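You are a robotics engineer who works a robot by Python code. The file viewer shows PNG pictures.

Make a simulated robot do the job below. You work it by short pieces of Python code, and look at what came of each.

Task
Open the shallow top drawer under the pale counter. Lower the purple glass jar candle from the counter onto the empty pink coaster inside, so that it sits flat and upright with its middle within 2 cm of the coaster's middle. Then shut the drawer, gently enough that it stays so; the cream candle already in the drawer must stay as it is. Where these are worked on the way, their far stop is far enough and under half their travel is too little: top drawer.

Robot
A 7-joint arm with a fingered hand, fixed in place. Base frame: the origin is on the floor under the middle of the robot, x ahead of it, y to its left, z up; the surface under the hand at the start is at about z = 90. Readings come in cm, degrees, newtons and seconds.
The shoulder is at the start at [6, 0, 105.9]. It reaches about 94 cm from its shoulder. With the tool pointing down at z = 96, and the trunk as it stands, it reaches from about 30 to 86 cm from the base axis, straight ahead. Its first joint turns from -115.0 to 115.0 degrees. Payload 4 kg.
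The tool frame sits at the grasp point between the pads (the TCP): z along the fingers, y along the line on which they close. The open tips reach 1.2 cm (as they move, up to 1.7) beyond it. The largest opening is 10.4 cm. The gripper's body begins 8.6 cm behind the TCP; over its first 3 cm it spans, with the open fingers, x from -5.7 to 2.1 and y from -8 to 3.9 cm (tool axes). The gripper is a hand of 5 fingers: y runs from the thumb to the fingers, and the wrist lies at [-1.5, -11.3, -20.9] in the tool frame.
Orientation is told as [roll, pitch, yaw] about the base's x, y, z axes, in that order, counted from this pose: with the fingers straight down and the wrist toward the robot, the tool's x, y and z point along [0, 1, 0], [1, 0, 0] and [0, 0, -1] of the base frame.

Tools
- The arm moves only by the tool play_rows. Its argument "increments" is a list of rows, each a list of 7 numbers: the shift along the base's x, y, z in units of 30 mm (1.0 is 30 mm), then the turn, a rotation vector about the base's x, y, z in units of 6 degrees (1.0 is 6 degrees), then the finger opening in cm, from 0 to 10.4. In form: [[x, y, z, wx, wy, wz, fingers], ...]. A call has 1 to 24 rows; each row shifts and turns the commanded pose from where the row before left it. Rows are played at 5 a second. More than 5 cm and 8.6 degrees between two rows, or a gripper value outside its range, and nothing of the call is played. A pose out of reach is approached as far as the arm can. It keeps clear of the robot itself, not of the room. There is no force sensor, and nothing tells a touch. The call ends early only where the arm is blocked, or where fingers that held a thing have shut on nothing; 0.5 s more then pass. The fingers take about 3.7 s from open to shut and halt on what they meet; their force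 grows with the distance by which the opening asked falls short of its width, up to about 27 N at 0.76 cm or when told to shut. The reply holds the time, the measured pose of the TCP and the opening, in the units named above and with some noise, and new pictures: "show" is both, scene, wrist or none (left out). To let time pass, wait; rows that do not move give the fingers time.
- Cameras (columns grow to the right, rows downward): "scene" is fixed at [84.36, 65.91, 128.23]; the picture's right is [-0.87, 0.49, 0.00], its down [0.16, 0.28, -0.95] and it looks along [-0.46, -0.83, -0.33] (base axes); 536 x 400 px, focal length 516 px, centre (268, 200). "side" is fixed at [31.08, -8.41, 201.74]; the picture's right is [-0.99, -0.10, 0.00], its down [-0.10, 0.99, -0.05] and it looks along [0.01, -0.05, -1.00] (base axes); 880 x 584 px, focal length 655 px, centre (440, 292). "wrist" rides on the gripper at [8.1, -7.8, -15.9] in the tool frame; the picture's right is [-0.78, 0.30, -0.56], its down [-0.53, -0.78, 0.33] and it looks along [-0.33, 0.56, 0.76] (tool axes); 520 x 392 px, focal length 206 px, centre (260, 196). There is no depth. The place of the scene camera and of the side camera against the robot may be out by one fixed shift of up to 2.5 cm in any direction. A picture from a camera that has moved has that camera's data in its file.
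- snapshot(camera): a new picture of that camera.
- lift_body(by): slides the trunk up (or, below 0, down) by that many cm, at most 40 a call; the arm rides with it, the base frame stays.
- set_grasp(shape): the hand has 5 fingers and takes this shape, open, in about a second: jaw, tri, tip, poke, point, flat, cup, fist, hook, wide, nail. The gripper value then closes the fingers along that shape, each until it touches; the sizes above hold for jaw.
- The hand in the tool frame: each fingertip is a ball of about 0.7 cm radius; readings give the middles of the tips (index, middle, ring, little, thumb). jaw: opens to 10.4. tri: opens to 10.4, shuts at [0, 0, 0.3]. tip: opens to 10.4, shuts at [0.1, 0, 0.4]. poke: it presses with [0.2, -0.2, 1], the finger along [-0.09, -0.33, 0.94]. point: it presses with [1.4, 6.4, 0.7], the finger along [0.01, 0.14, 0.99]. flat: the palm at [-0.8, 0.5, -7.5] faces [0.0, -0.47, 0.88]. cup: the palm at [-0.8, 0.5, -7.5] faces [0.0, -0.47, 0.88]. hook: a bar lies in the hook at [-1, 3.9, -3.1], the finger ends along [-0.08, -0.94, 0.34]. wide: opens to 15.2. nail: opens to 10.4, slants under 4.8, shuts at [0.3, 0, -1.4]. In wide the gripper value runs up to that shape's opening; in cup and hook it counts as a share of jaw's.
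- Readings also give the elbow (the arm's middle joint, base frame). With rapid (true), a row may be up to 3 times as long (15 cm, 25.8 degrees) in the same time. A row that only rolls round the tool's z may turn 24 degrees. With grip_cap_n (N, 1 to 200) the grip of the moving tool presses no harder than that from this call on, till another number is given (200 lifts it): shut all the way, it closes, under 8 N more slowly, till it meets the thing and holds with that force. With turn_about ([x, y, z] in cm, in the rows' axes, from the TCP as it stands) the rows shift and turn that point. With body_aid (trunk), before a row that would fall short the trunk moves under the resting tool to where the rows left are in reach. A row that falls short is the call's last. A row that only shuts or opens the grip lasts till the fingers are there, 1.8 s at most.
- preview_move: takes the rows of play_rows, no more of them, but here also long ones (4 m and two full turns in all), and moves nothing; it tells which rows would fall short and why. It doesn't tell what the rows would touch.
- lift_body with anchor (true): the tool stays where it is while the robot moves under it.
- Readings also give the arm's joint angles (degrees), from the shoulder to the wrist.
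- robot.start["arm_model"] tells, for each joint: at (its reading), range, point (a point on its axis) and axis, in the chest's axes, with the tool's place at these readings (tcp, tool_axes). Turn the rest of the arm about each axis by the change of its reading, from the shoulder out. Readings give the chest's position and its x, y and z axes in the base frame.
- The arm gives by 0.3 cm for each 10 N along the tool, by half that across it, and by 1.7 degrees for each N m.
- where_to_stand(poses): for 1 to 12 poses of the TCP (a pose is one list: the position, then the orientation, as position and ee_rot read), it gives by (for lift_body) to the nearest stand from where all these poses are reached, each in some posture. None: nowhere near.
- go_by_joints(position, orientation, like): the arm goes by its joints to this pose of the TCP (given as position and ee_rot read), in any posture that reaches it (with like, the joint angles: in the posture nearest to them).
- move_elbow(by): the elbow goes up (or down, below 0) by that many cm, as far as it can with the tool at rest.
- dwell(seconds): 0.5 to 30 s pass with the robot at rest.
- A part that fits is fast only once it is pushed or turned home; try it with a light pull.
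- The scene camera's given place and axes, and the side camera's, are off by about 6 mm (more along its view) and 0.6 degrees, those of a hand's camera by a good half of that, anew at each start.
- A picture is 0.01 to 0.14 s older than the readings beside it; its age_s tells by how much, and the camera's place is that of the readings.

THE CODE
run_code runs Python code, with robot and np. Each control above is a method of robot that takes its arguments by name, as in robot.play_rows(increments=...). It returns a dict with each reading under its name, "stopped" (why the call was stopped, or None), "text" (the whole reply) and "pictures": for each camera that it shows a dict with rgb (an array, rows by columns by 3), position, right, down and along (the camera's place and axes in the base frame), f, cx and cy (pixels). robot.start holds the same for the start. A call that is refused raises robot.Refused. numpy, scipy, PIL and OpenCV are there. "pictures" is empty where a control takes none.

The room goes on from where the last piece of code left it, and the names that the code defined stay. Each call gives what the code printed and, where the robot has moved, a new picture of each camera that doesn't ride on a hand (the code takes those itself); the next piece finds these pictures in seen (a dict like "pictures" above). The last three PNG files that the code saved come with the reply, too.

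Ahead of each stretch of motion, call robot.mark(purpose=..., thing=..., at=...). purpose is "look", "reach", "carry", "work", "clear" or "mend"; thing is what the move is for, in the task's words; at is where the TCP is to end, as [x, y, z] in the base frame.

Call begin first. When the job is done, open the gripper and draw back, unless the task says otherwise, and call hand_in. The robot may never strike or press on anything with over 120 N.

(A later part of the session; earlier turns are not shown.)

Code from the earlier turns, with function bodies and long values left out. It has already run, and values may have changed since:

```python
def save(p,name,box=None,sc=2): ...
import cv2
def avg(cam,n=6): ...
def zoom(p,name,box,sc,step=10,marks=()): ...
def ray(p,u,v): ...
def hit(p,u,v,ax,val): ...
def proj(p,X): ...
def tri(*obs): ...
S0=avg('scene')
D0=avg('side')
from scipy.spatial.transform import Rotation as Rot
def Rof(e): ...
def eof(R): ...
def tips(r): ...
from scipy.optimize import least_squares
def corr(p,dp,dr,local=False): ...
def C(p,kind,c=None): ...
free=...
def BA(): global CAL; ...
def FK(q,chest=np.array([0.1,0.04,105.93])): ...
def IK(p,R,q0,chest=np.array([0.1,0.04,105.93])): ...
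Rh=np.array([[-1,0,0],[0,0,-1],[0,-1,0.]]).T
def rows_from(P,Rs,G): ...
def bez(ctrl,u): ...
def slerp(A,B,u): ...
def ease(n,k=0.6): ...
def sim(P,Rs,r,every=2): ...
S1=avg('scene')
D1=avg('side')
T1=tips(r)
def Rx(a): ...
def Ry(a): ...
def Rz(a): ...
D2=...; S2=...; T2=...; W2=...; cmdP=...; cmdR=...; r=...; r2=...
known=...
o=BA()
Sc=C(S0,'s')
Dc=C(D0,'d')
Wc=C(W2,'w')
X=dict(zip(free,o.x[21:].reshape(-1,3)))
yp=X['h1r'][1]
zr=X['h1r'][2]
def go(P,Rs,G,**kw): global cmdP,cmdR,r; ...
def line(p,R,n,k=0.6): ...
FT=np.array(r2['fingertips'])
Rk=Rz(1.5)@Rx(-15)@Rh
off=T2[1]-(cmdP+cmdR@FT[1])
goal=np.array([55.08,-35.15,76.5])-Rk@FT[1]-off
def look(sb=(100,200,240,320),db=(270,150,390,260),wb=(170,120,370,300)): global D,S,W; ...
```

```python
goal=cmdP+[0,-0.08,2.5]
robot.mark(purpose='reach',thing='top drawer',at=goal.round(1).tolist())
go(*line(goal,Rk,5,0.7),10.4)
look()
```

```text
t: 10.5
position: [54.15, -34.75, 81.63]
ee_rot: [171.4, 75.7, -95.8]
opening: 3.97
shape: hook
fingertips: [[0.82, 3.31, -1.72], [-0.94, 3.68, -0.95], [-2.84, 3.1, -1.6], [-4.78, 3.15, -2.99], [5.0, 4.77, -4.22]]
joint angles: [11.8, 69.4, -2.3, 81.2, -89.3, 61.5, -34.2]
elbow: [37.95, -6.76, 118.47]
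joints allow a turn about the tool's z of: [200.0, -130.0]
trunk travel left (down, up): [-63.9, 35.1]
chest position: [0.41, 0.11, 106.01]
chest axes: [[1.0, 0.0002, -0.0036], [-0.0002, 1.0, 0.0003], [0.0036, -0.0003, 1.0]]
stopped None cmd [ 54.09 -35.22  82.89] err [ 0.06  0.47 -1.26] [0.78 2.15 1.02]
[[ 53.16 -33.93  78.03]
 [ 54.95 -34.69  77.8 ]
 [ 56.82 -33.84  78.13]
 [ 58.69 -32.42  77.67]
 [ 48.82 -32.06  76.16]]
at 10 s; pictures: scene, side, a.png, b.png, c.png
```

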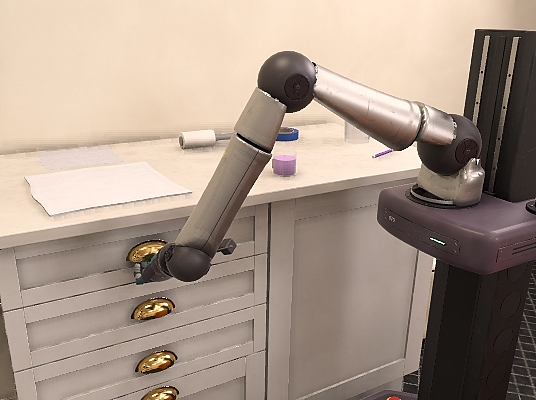

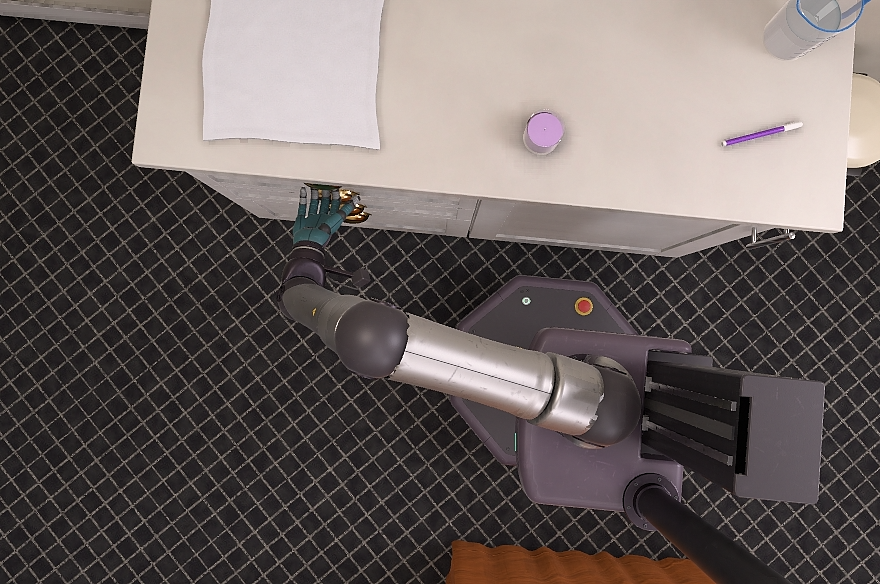

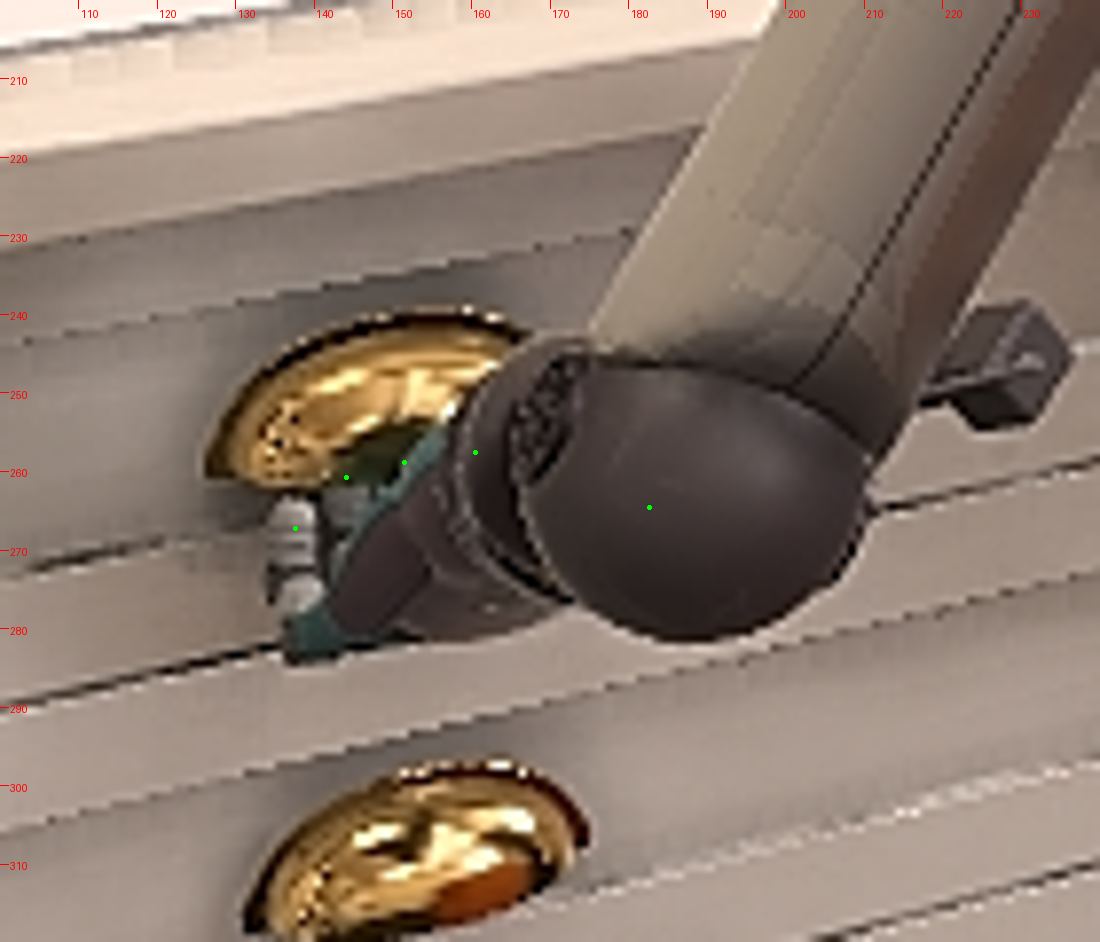

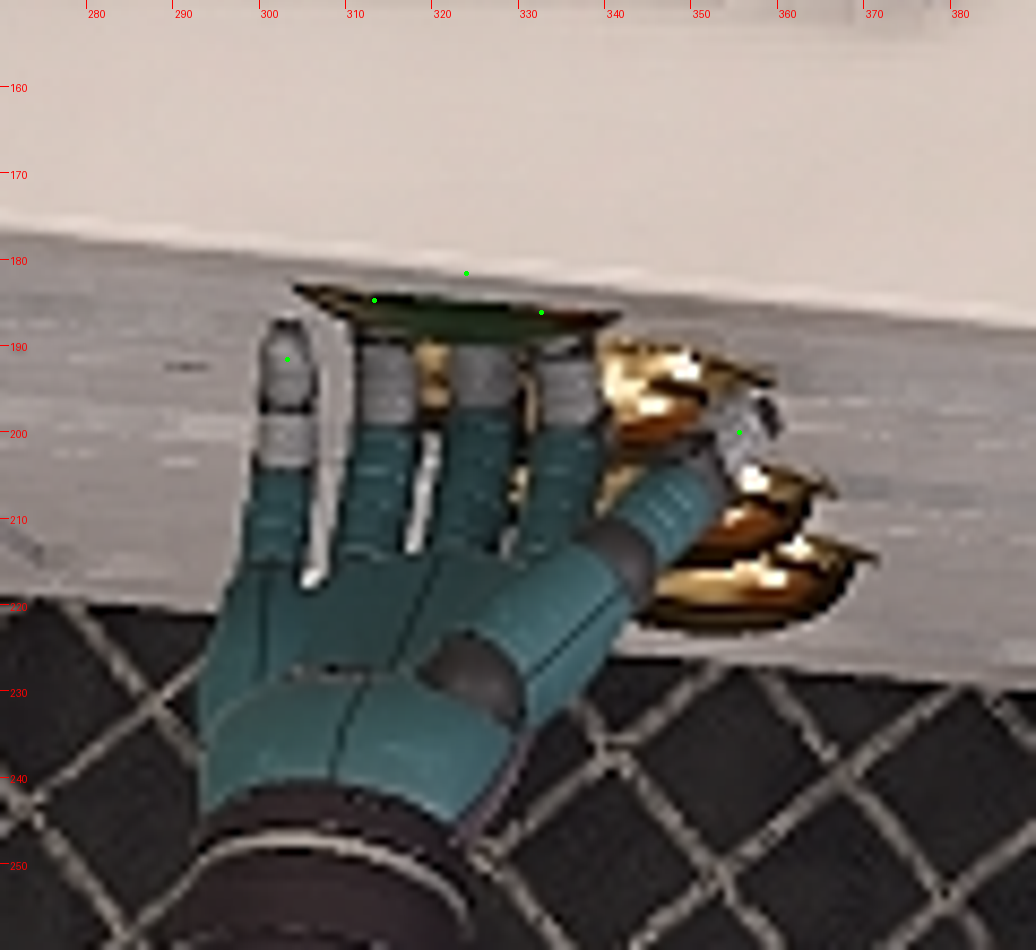

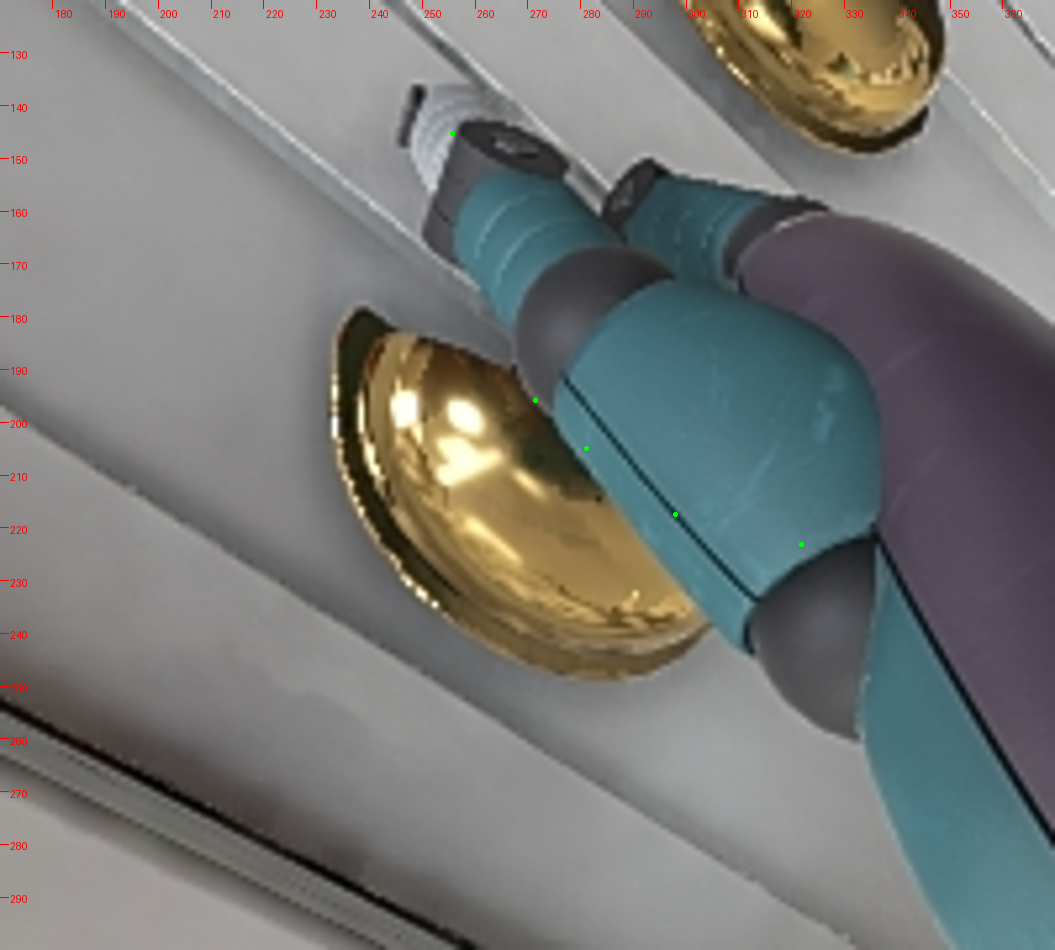

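```python
def Rhook(yaw,roll,a=15): return Rz(yaw)@Ry(roll)@Rx(-a)@Rh
off=np.array([0,-0.06,-0.18])
plan=[(2.5,3,78.0),(4.5,9,77.7),(6.5,15,77.8),(8,21,78.1),(9,25,78.5),(9,26,78.85)]
P=[];Rs=[]
for yw,ro,z in plan:
    R=Rhook(yw,ro);p=np.array([55.2,-34.92,z])-R@FT[1]-off;P.append(p);Rs.append(R)
print((P[-1]+off+FT@Rs[-1].T).round(2))
robot.mark(purpose='mend',thing='top drawer',at=P[-1].round(1).tolist())
go(P,Rs,10.4)
look()
```

```text
[[ 53.49 -34.42  79.73]
 [ 55.2  -34.92  78.85]
 [ 56.85 -33.95  78.34]
 [ 58.39 -32.04  78.13]
 [ 48.57 -33.14  79.71]]
t: 12.4
position: [55.99, -34.72, 82.34]
ee_rot: [117.5, 60.7, -140.0]
opening: 3.97
shape: hook
fingertips: [[0.7, 3.58, -1.71], [-1.05, 3.76, -1.15], [-2.84, 3.1, -1.6], [-4.64, 2.17, -2.99], [5.0, 4.77, -4.22]]
joint angles: [11.4, 71.3, -2.0, 77.8, -87.7, 65.5, -60.5]
elbow: [38.6, -6.52, 117.05]
joints allow a turn about the tool's z of: [210.0, -120.0]
trunk travel left (down, up): [-63.9, 35.1]
chest position: [0.24, 0.01, 105.88]
chest axes: [[1.0, 0.0001, -0.0027], [-0.0001, 1.0, 0.0001], [0.0027, -0.0001, 1.0]]
stopped None cmd [ 55.93 -34.79  82.82] err [ 0.06  0.07 -0.48] [ 0.46 -0.2  -0.04]
[[ 53.58 -34.34  79.14]
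 [ 55.21 -34.67  78.35]
 [ 56.93 -33.79  78.04]
 [ 58.52 -31.93  77.76]
 [ 48.65 -32.98  79.4 ]]
at 12 s; pictures: scene, side, a.png, b.png, c.png
```

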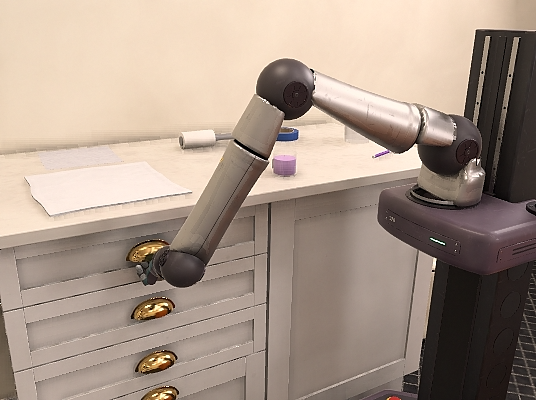

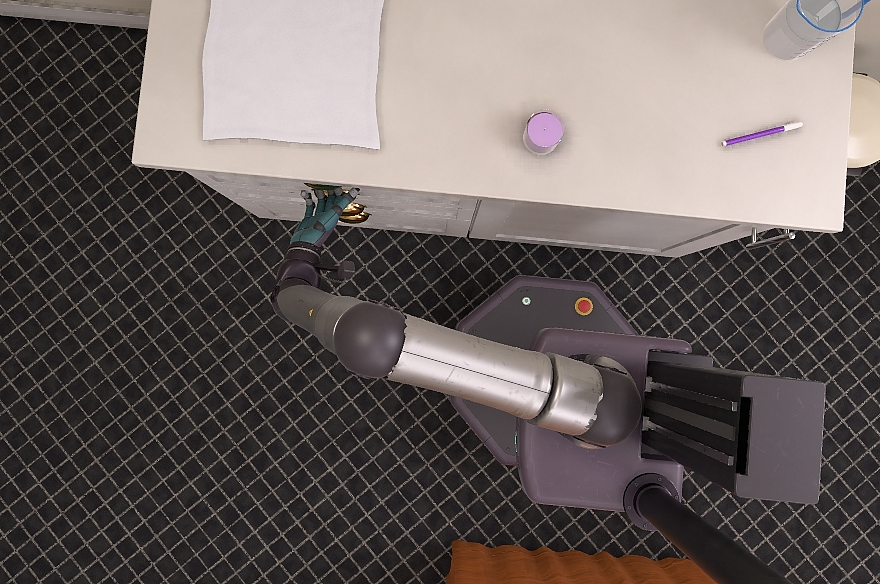

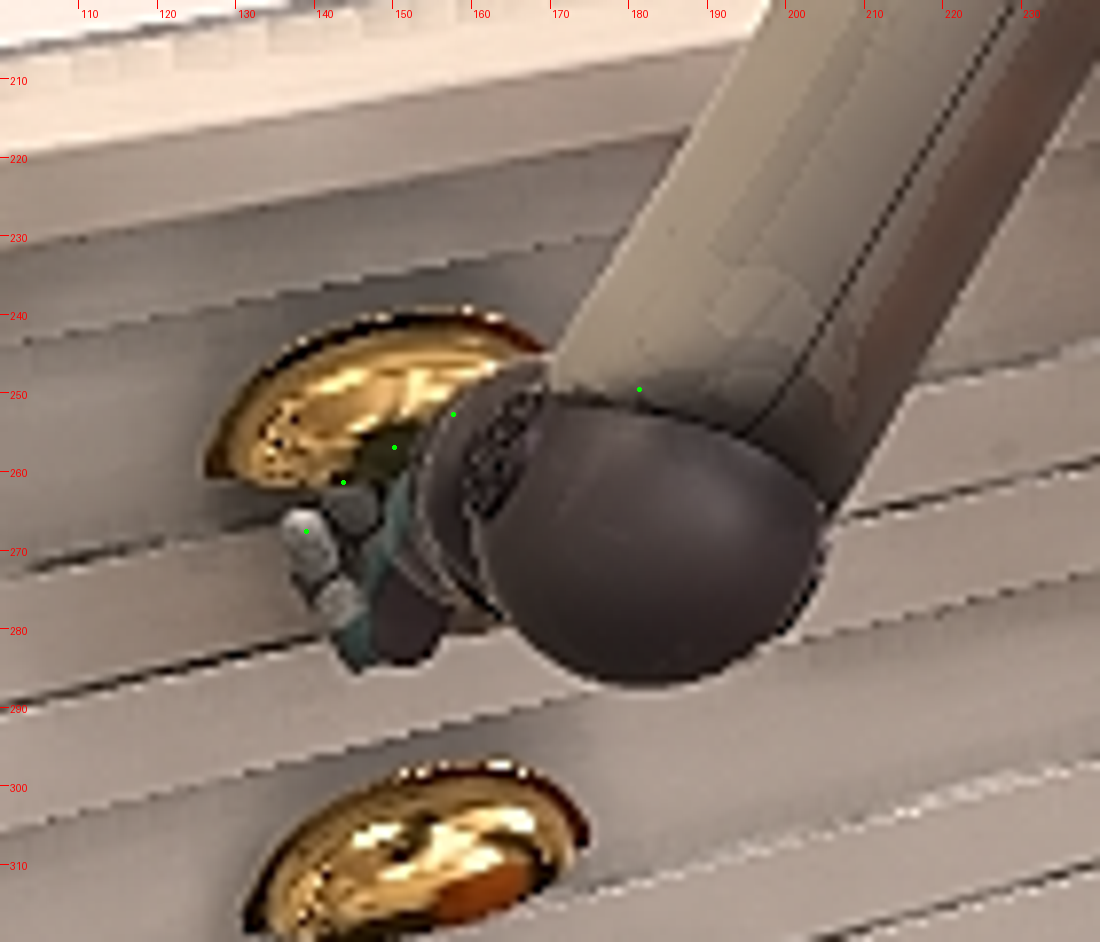

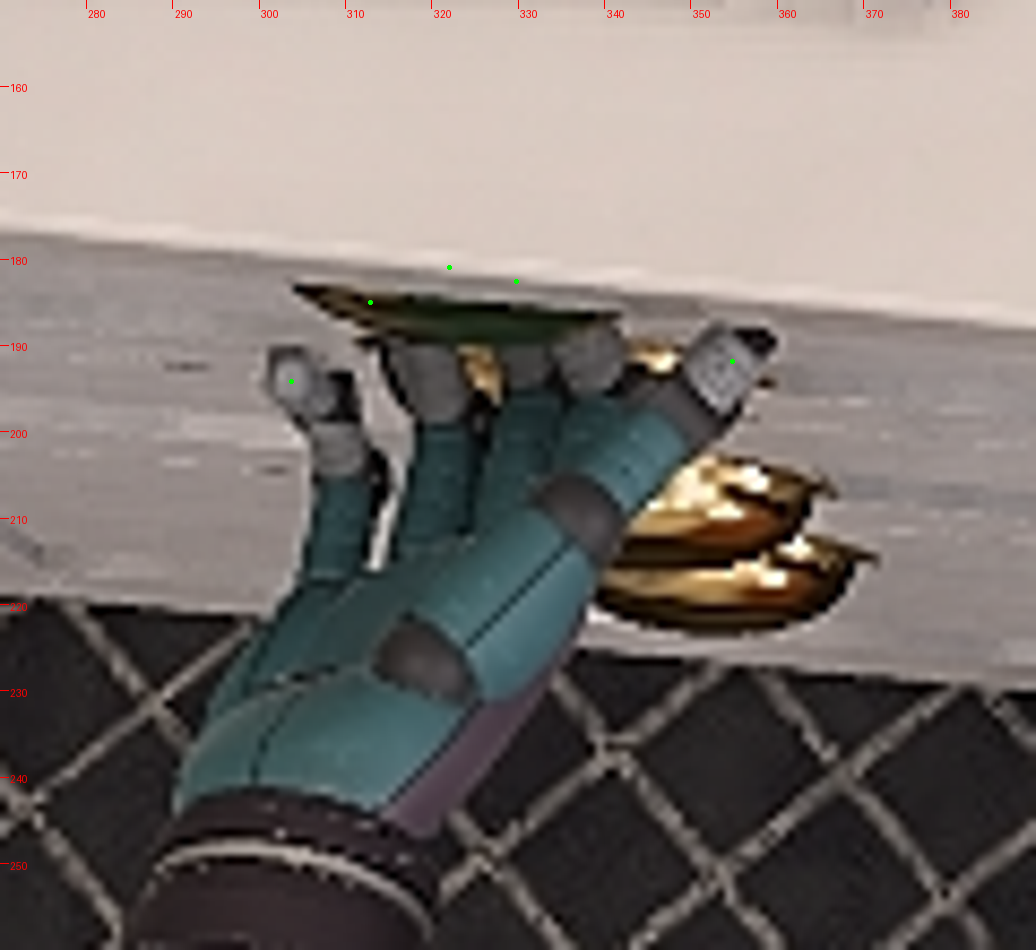

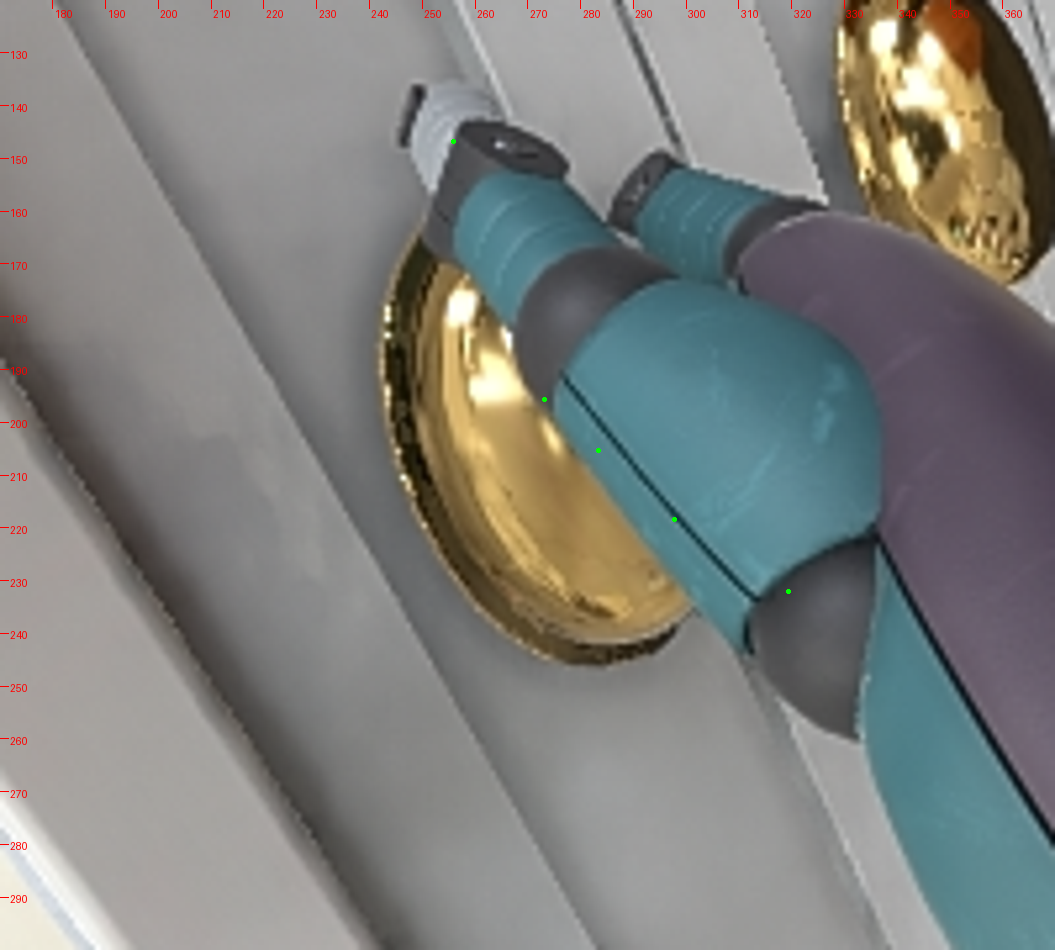

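```python
print('counter back',hit(Sc,330,123,2,90),hit(Sc,0,155,2,90))
Rk=cmdR.copy();hook0=cmdP.copy()
goal=cmdP+[0,10,0]
robot.mark(purpose='work',thing='top drawer',at=goal.round(1).tolist())
go(*line(goal,Rk,12,0.8),10.4)
look(sb=(60,180,330,360),db=(160,130,520,330),wb=(0,0,520,392))
```

```text
counter back [-35.68844594 -94.79424026  90.        ] [ 79.41558901 -95.43758102  90.        ]
t: 15.5
position: [55.92, -25.06, 82.35]
ee_rot: [119.0, 60.3, -139.1]
opening: 3.99
shape: hook
fingertips: [[0.8, 3.27, -1.69], [-1.05, 3.76, -1.15], [-2.8, 3.24, -1.47], [-4.64, 2.17, -2.99], [5.0, 4.77, -4.22]]
joint angles: [2.8, 70.9, 1.6, 80.4, -82.1, 74.0, -57.2]
elbow: [38.89, -1.69, 117.55]
joints allow a turn about the tool's z of: [210.0, -120.0]
trunk travel left (down, up): [-63.9, 35.1]
chest position: [0.26, -0.03, 106.05]
chest axes: [[1.0, 0.0, -0.0029], [0.0001, 1.0, 0.0004], [0.0029, -0.0004, 1.0]]
stopped None cmd [ 55.93 -24.79  82.82] err [-0.01 -0.27 -0.47] [-0.36 -0.38 -0.44]
[[ 53.55 -24.64  79.45]
 [ 55.16 -25.06  78.35]
 [ 56.83 -24.37  77.97]
 [ 58.48 -22.36  77.74]
 [ 48.6  -23.31  79.36]]
at 16 s; pictures: scene, side, a.png, b.png, c.png
```

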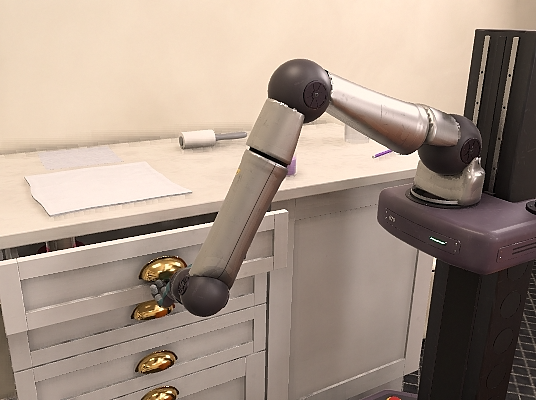

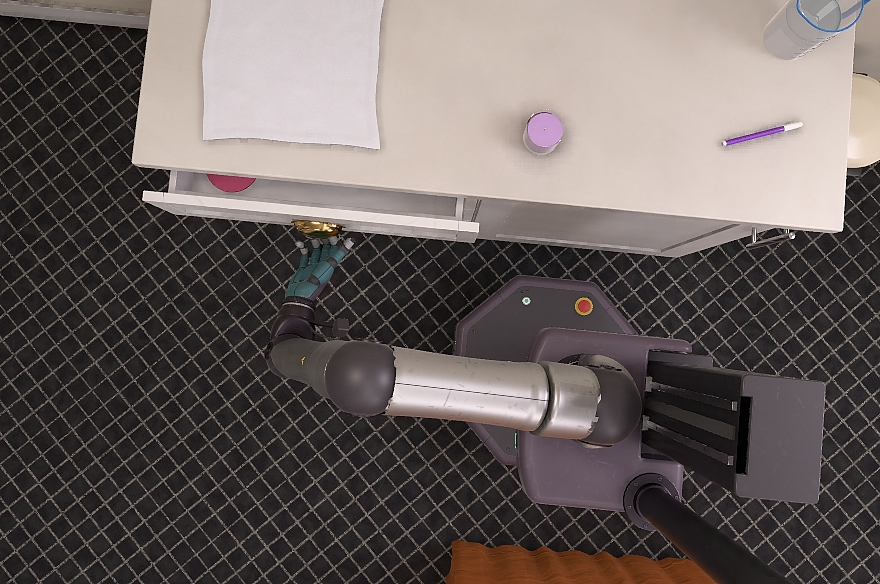

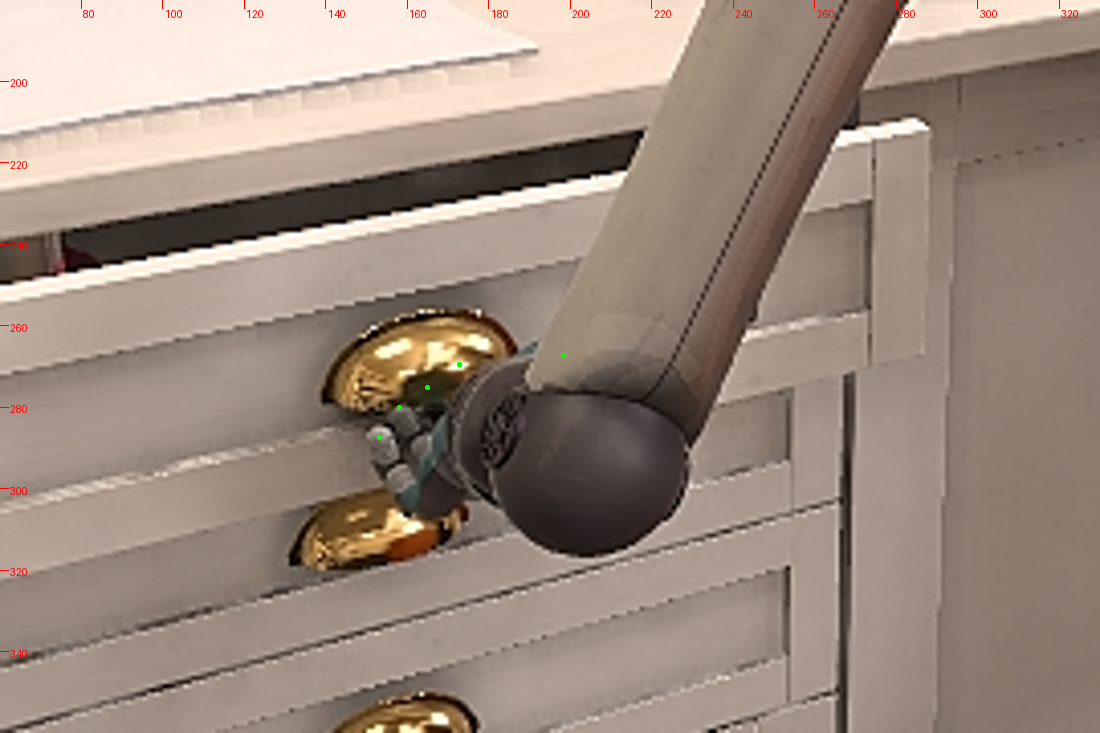

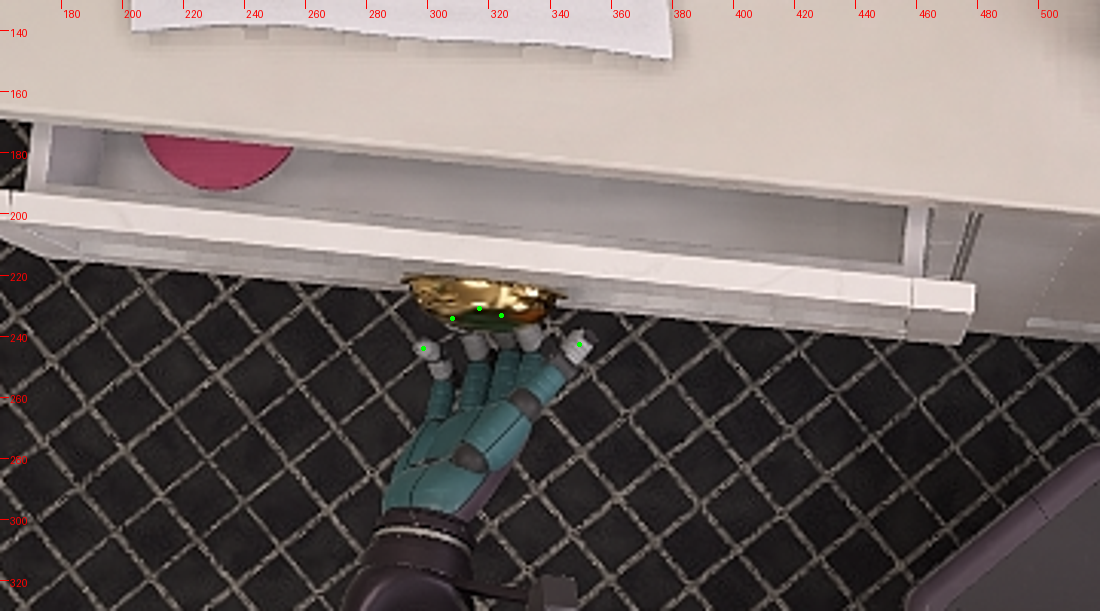

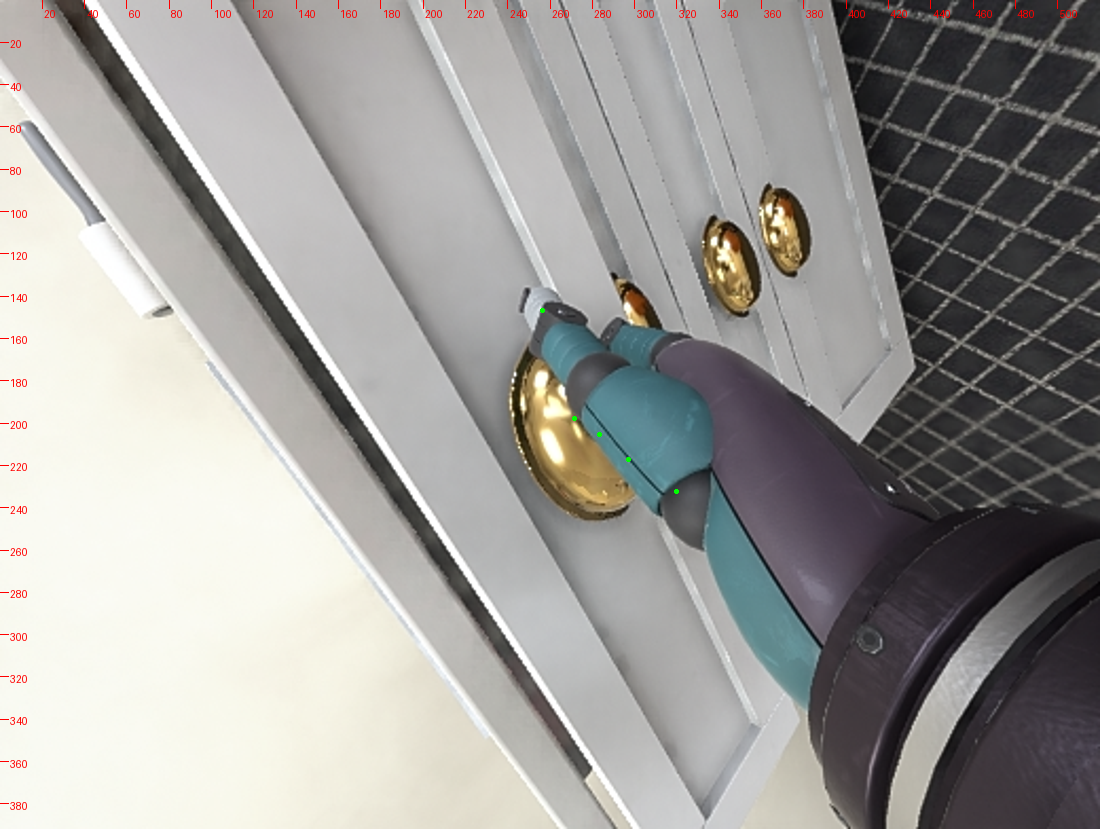

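```python
robot.mark(purpose='work',thing='top drawer',at=(hook0+[0,30,0]).round(1).tolist())
for d,n in ((22,12),(26,4),(30,5)):
    go(*line(hook0+[0,d,0],Rk,n,0.5),10.4)
    if r['stopped'] or r['position'][1]-cmdP[1]<-0.6: print('resist');break
look(sb=(0,180,400,400),db=(120,130,520,380),wb=(0,0,520,392))
```

```text
t: 18.6
position: [55.92, -13.17, 82.48]
ee_rot: [118.9, 60.0, -139.2]
opening: 3.99
shape: hook
fingertips: [[0.8, 3.27, -1.69], [-1.05, 3.76, -1.15], [-2.78, 3.17, -1.63], [-4.64, 2.17, -2.99], [5.0, 4.77, -4.22]]
joint angles: [-7.2, 72.0, 6.8, 77.7, -74.6, 84.2, -56.2]
elbow: [38.99, 4.27, 116.93]
joints allow a turn about the tool's z of: [220.0, -110.0]
trunk travel left (down, up): [-63.9, 35.1]
chest position: [0.38, 0.0, 105.88]
chest axes: [[1.0, -0.0001, -0.0031], [0.0001, 1.0, -0.0001], [0.0031, 0.0001, 1.0]]
stopped None cmd [ 55.93 -12.79  82.82] err [-0.01 -0.38 -0.34] [-0.52 -0.12 -0.46]
[[ 53.54 -12.76  79.59]
 [ 55.14 -13.19  78.49]
 [ 56.78 -12.32  78.12]
 [ 58.46 -10.48  77.85]
 [ 48.59 -11.43  79.52]]
t: 20.1
position: [55.89, -9.03, 82.51]
ee_rot: [119.0, 59.9, -139.3]
opening: 3.97
shape: hook
fingertips: [[0.83, 3.33, -1.62], [-1.05, 3.76, -1.15], [-2.78, 3.17, -1.63], [-4.64, 2.17, -2.99], [5.0, 4.77, -4.22]]
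joint angles: [-10.2, 73.2, 9.1, 75.2, -72.6, 88.1, -56.1]
elbow: [38.96, 5.89, 116.31]
joints allow a turn about the tool's z of: [230.0, -100.0]
trunk travel left (down, up): [-63.9, 35.1]
chest position: [0.38, 0.02, 105.91]
chest axes: [[1.0, 0.0, -0.0031], [0.0, 1.0, -0.0004], [0.0031, 0.0004, 1.0]]
stopped None cmd [55.93 -8.79 82.82] err [-0.04 -0.24 -0.31] [-0.62 -0.08 -0.64]
[[53.48 -8.71 79.6 ]
 [55.1  -9.05 78.52]
 [56.75 -8.19 78.15]
 [58.44 -6.36 77.87]
 [48.56 -7.27 79.55]]
t: 21.6
position: [55.97, -5.0, 82.38]
ee_rot: [118.9, 59.9, -139.2]
opening: 3.97
shape: hook
fingertips: [[0.84, 3.32, -1.73], [-1.05, 3.76, -1.15], [-2.78, 3.17, -1.63], [-4.64, 2.17, -2.99], [5.0, 4.77, -4.22]]
joint angles: [-13.9, 74.5, 10.2, 71.9, -70.2, 91.4, -56.4]
elbow: [38.49, 8.19, 115.56]
joints allow a turn about the tool's z of: [220.0, -80.0]
trunk travel left (down, up): [-63.9, 35.1]
chest position: [0.38, 0.01, 105.98]
chest axes: [[1.0, 0.0, -0.003], [0.0, 1.0, -0.0008], [0.003, 0.0008, 1.0]]
stopped None cmd [55.93 -4.79 82.82] err [ 0.04 -0.21 -0.44] [-0.58 -0.04 -0.46]
[[53.52 -4.58 79.46]
 [55.18 -5.02 78.39]
 [56.82 -4.15 78.02]
 [58.51 -2.31 77.74]
 [48.64 -3.26 79.43]]
at 22 s; pictures: scene, side, a.png, b.png, c.png
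```

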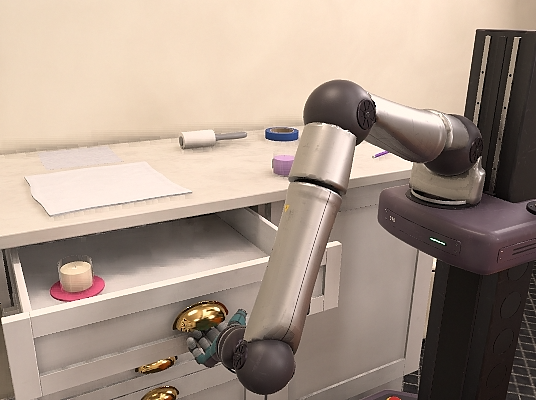

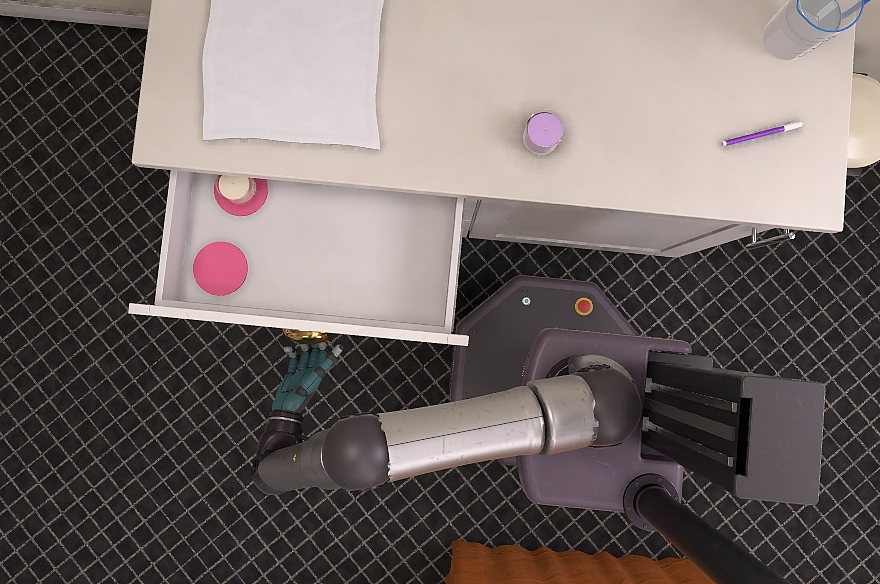

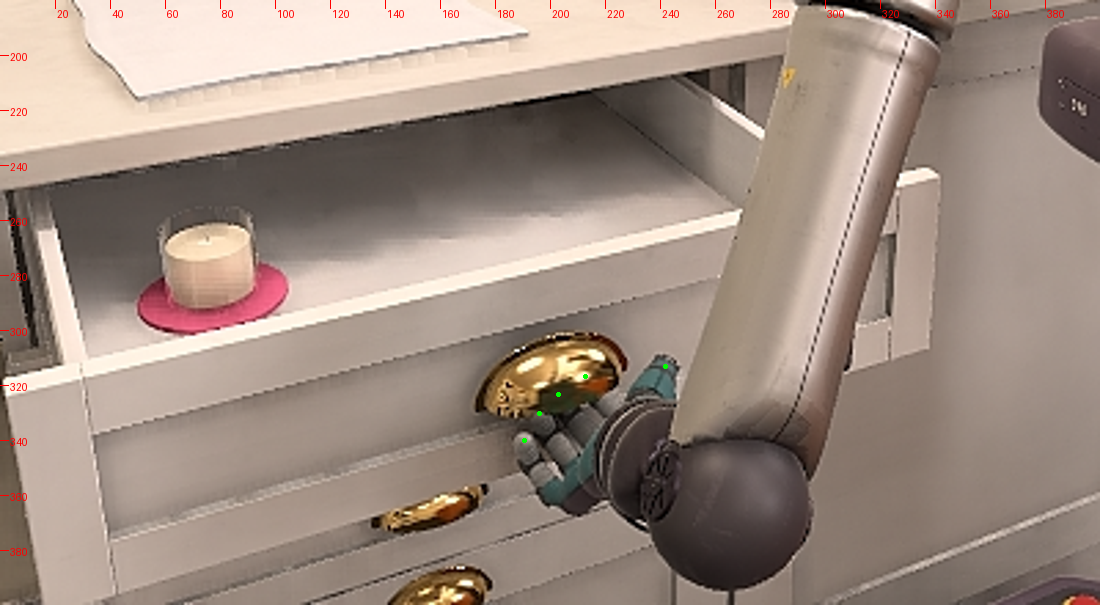

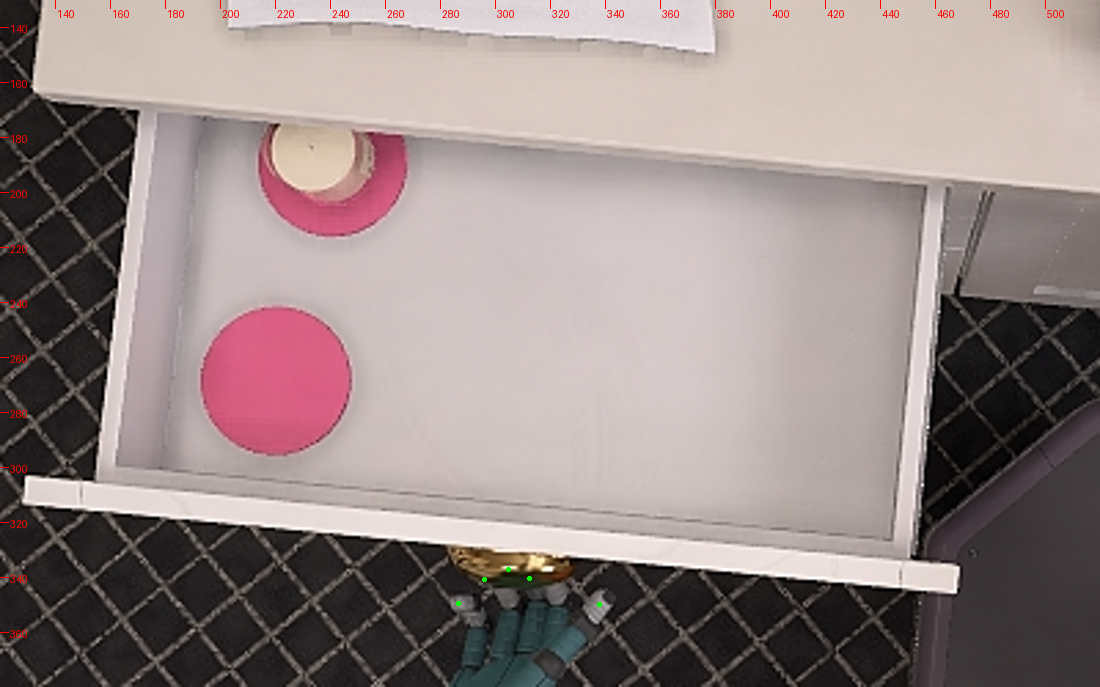

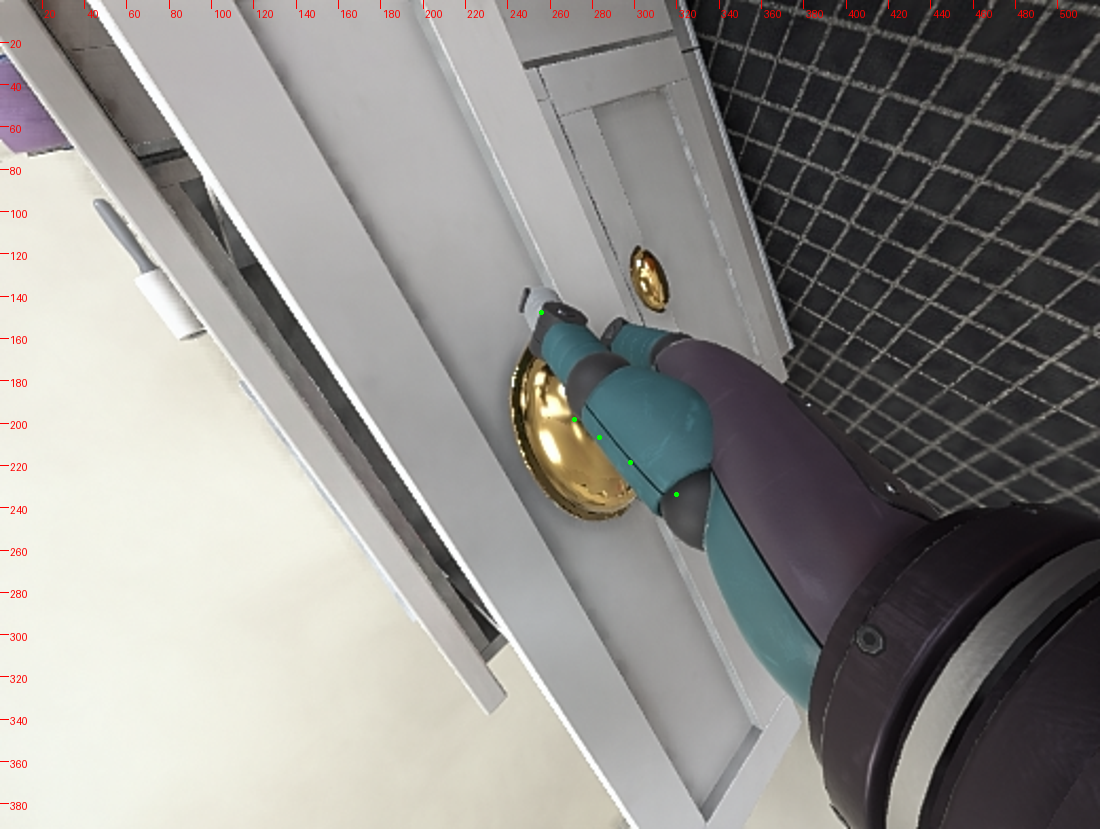

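```python
S4,D4,W4=S,D,W;Sc=C(S,'s');Dc=C(D,'d')
def pink(p):
    a=p['rgb'].astype(int);return ((a[...,0]-a[...,1]>65)&(a[...,2]>a[...,1]+10)).astype(np.uint8)
def circ(pts):
    A=np.c_[2*pts[:,:2],np.ones(len(pts))];x=np.linalg.lstsq(A,(pts[:,:2]**2).sum(1),rcond=None)[0]
    o=least_squares(lambda v:np.linalg.norm(pts[:,:2]-v[:2],axis=1)-v[2],[x[0],x[1],np.sqrt(x[2]+x[0]**2+x[1]**2)],loss='cauchy',f_scale=0.1);return o.x.round(2)
def coasters(pc,z):
    out=[]
    for c in cv2.findContours(pink(pc),cv2.RETR_EXTERNAL,cv2.CHAIN_APPROX_NONE)[0]:
        if cv2.contourArea(c)>150:
            h=cv2.convexHull(c)[:,0]+.5;out.append(circ(np.array([hit(pc,u,v,2,z) for u,v in h])))
    return out
for z in (74,75,76,77): print(z,coasters(Dc,z),coasters(Sc,z))
print('cream wick',tri((Sc,75.5,266.5),(Dc,233,183.3)))
print('front top',tri((Sc,341.5,243),(Dc,468.3,345.6)),tri((Sc,1.5,322.7),(Dc,128.3,312.7)))
print('floor far',hit(Sc,100,233,2,75.3),hit(Sc,214,213,2,75.3))
print('inner corner',hit(Dc,178.5,300,2,75.3),hit(Dc,444,326,2,75.3))
for z in (82,83,84,85):print('wall top',hit(Dc,162,300,2,z),hit(Dc,155.5,300,2,z),hit(Sc,29,308,2,z))
print(robot.preview_move(increments=[[0,1,0,0,0,0,10.4]]*8)['text'])
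zoom(S,'a.png',(0,195,290,330),5,20)
```

```text
74 [array([ 73.96, -16.54,   5.24]), array([ 71.71, -32.33,   5.19])] [array([ 70.39, -36.17,   5.41])]
75 [array([ 73.61, -16.48,   5.2 ]), array([ 71.39, -32.14,   5.15])] [array([ 70.64, -34.26,   5.31])]
76 [array([ 73.27, -16.41,   5.16]), array([ 71.06, -31.95,   5.11])] [array([ 70.89, -32.34,   5.21])]
77 [array([ 72.93, -16.34,   5.12]), array([ 70.74, -31.76,   5.07])] [array([ 71.13, -30.43,   5.11])]
cream wick (array([ 71.05, -32.07,  80.91]), [0.06, 0.06])
front top (array([25.12, -6.55, 86.58]), [0.08, 0.08]) (array([84.8 , -6.47, 86.64]), [0.11, 0.11])
floor far [ 60.51125145 -60.57425251  75.3       ] [ 28.75525468 -60.52607626  75.3       ]
inner corner [80.78089697 -9.63144391 75.3       ] [29.52508209 -9.60900343 75.3       ]
wall top [81.08219624 -9.26604583 82.        ] [82.25806968 -9.1514766  82.        ] [ 80.79445115 -17.54847632  82.        ]
wall top [80.65656834 -9.25736072 83.        ] [81.82256981 -9.14375335 83.        ] [ 80.85570948 -15.70487173  83.        ]
wall top [80.23094044 -9.2486756  84.        ] [81.38706995 -9.13603009 84.        ] [ 80.91696781 -13.86126715  84.        ]
wall top [79.80531254 -9.23999048 85.        ] [80.95157009 -9.12830683 85.        ] [ 80.97822614 -12.01766256  85.        ]
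every row is in reach
fingertips at the last pose, as now bent (base frame): [[53.5, 19.6, 79.8], [55.1, 19.1, 78.8], [56.7, 20.0, 78.4], [58.4, 21.9, 78.2], [48.5, 20.8, 79.8]]
at 22 s; pictures: scene, side, a.png
```

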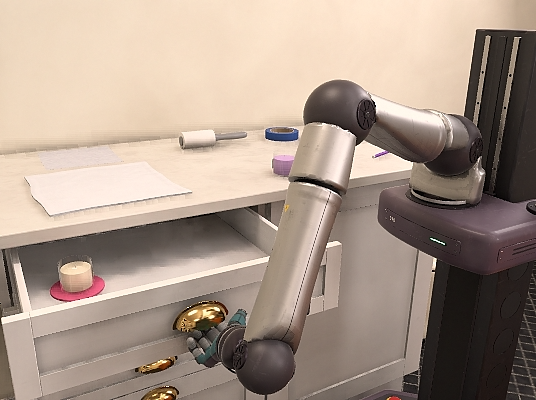

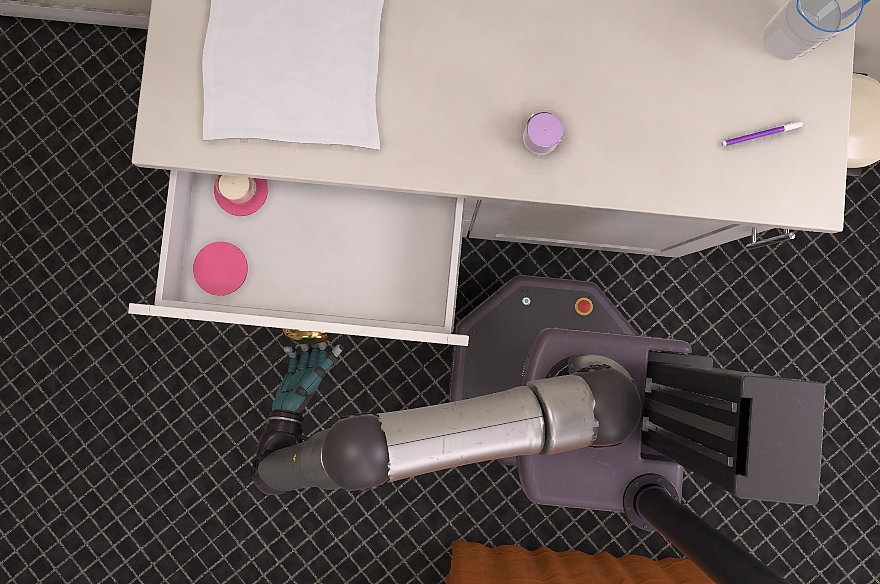

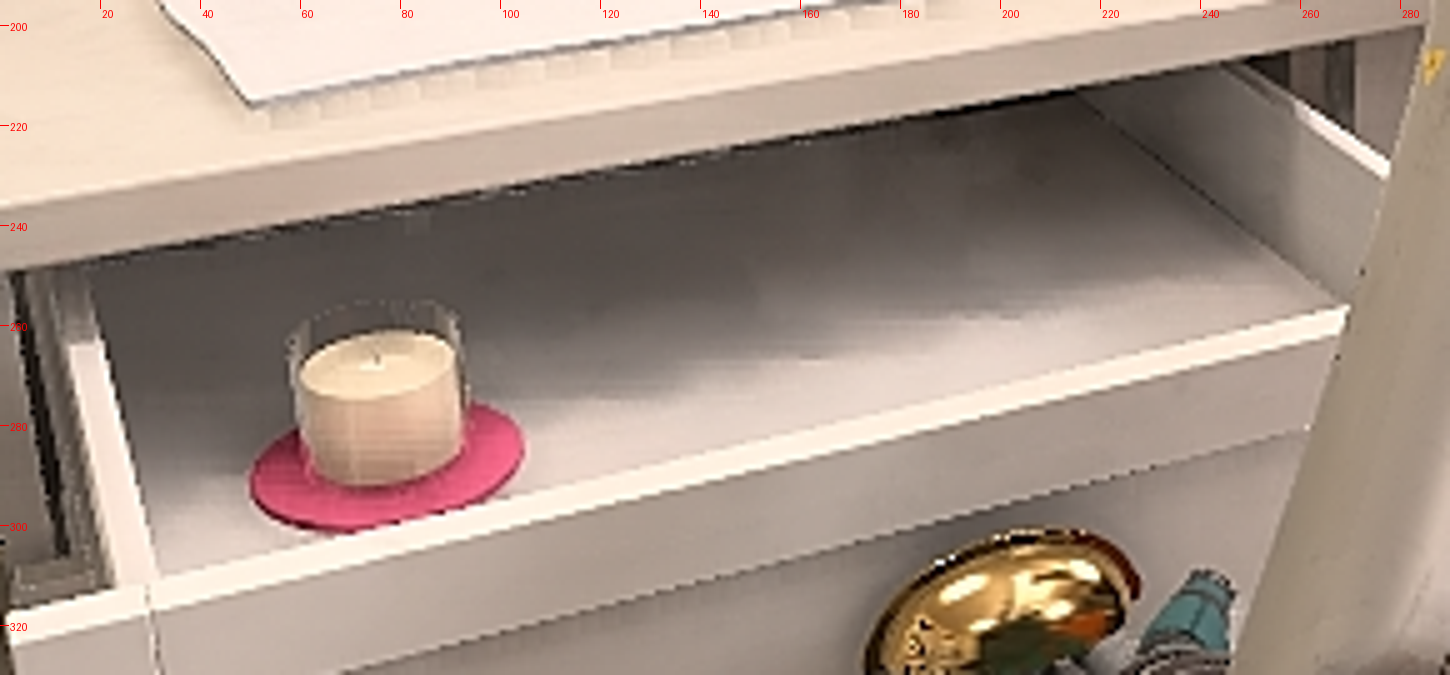

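```python
import io,contextlib
robot.mark(purpose='work',thing='top drawer',at=(hook0+[0,42,0]).round(1).tolist())
for d in (33,36,39,42,45):
    with contextlib.redirect_stdout(io.StringIO()): go(*line(hook0+[0,d,0],Rk,3,0.2),10.4)
    e=np.array(r['position'])-cmdP;print(d,e.round(2),r['fingertips'][:3])
    if r['stopped'] or e[1]<-0.55 or r['fingertips'][0][2]>-1.4: print('resist');break
print(r['text']);print(tips(r))
look(sb=(0,180,400,400),db=(100,130,520,460),wb=(0,0,520,392))
print(coasters(C(D,'d'),76.2))
```

```text
33 [-0.15 -0.27 -0.29] [[0.84, 3.32, -1.73], [-1.05, 3.76, -1.15], [-2.78, 3.17, -1.63]]
36 [-0.04 -0.18 -0.45] [[0.84, 3.32, -1.73], [-1.05, 3.76, -1.15], [-2.78, 3.17, -1.63]]
39 [ 0.1  -0.19 -0.48] [[0.84, 3.32, -1.73], [-1.05, 3.76, -1.15], [-2.78, 3.17, -1.63]]
42 [ 0.03 -0.03 -0.4 ] [[0.84, 3.32, -1.73], [-1.05, 3.76, -1.15], [-2.78, 3.17, -1.63]]
45 [-0.01 -0.06 -0.46] [[0.84, 3.32, -1.73], [-1.05, 3.76, -1.15], [-2.95, 3.12, -1.6]]
t: 27.3
position: [55.92, 10.15, 82.36]
ee_rot: [119.0, 60.0, -139.2]
opening: 3.97
shape: hook
fingertips: [[0.84, 3.32, -1.73], [-1.05, 3.76, -1.15], [-2.95, 3.12, -1.6], [-4.64, 2.17, -2.99], [5.0, 4.77, -4.22]]
joint angles: [-27.4, 82.9, 14.2, 51.3, -64.2, 105.3, -61.0]
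elbow: [37.16, 15.95, 110.2]
joints allow a turn about the tool's z of: [190.0, -20.0]
trunk travel left (down, up): [-63.9, 35.1]
chest position: [0.29, 0.12, 105.85]
chest axes: [[1.0, 0.0001, -0.0029], [-0.0001, 1.0, -0.0016], [0.0029, 0.0016, 1.0]]
[[53.47680988 10.57787784 79.43277561]
 [55.13980846 10.13278633 78.3658036 ]
 [56.95921156 11.00634033 77.98008898]
 [58.47056956 12.83454988 77.72681677]
 [48.59327692 11.90365934 79.39265979]]
[array([73.15, -1.29,  5.16]), array([ 70.96, -16.86,   5.15])]
at 27 s; pictures: scene, side, a.png, b.png, c.png
```

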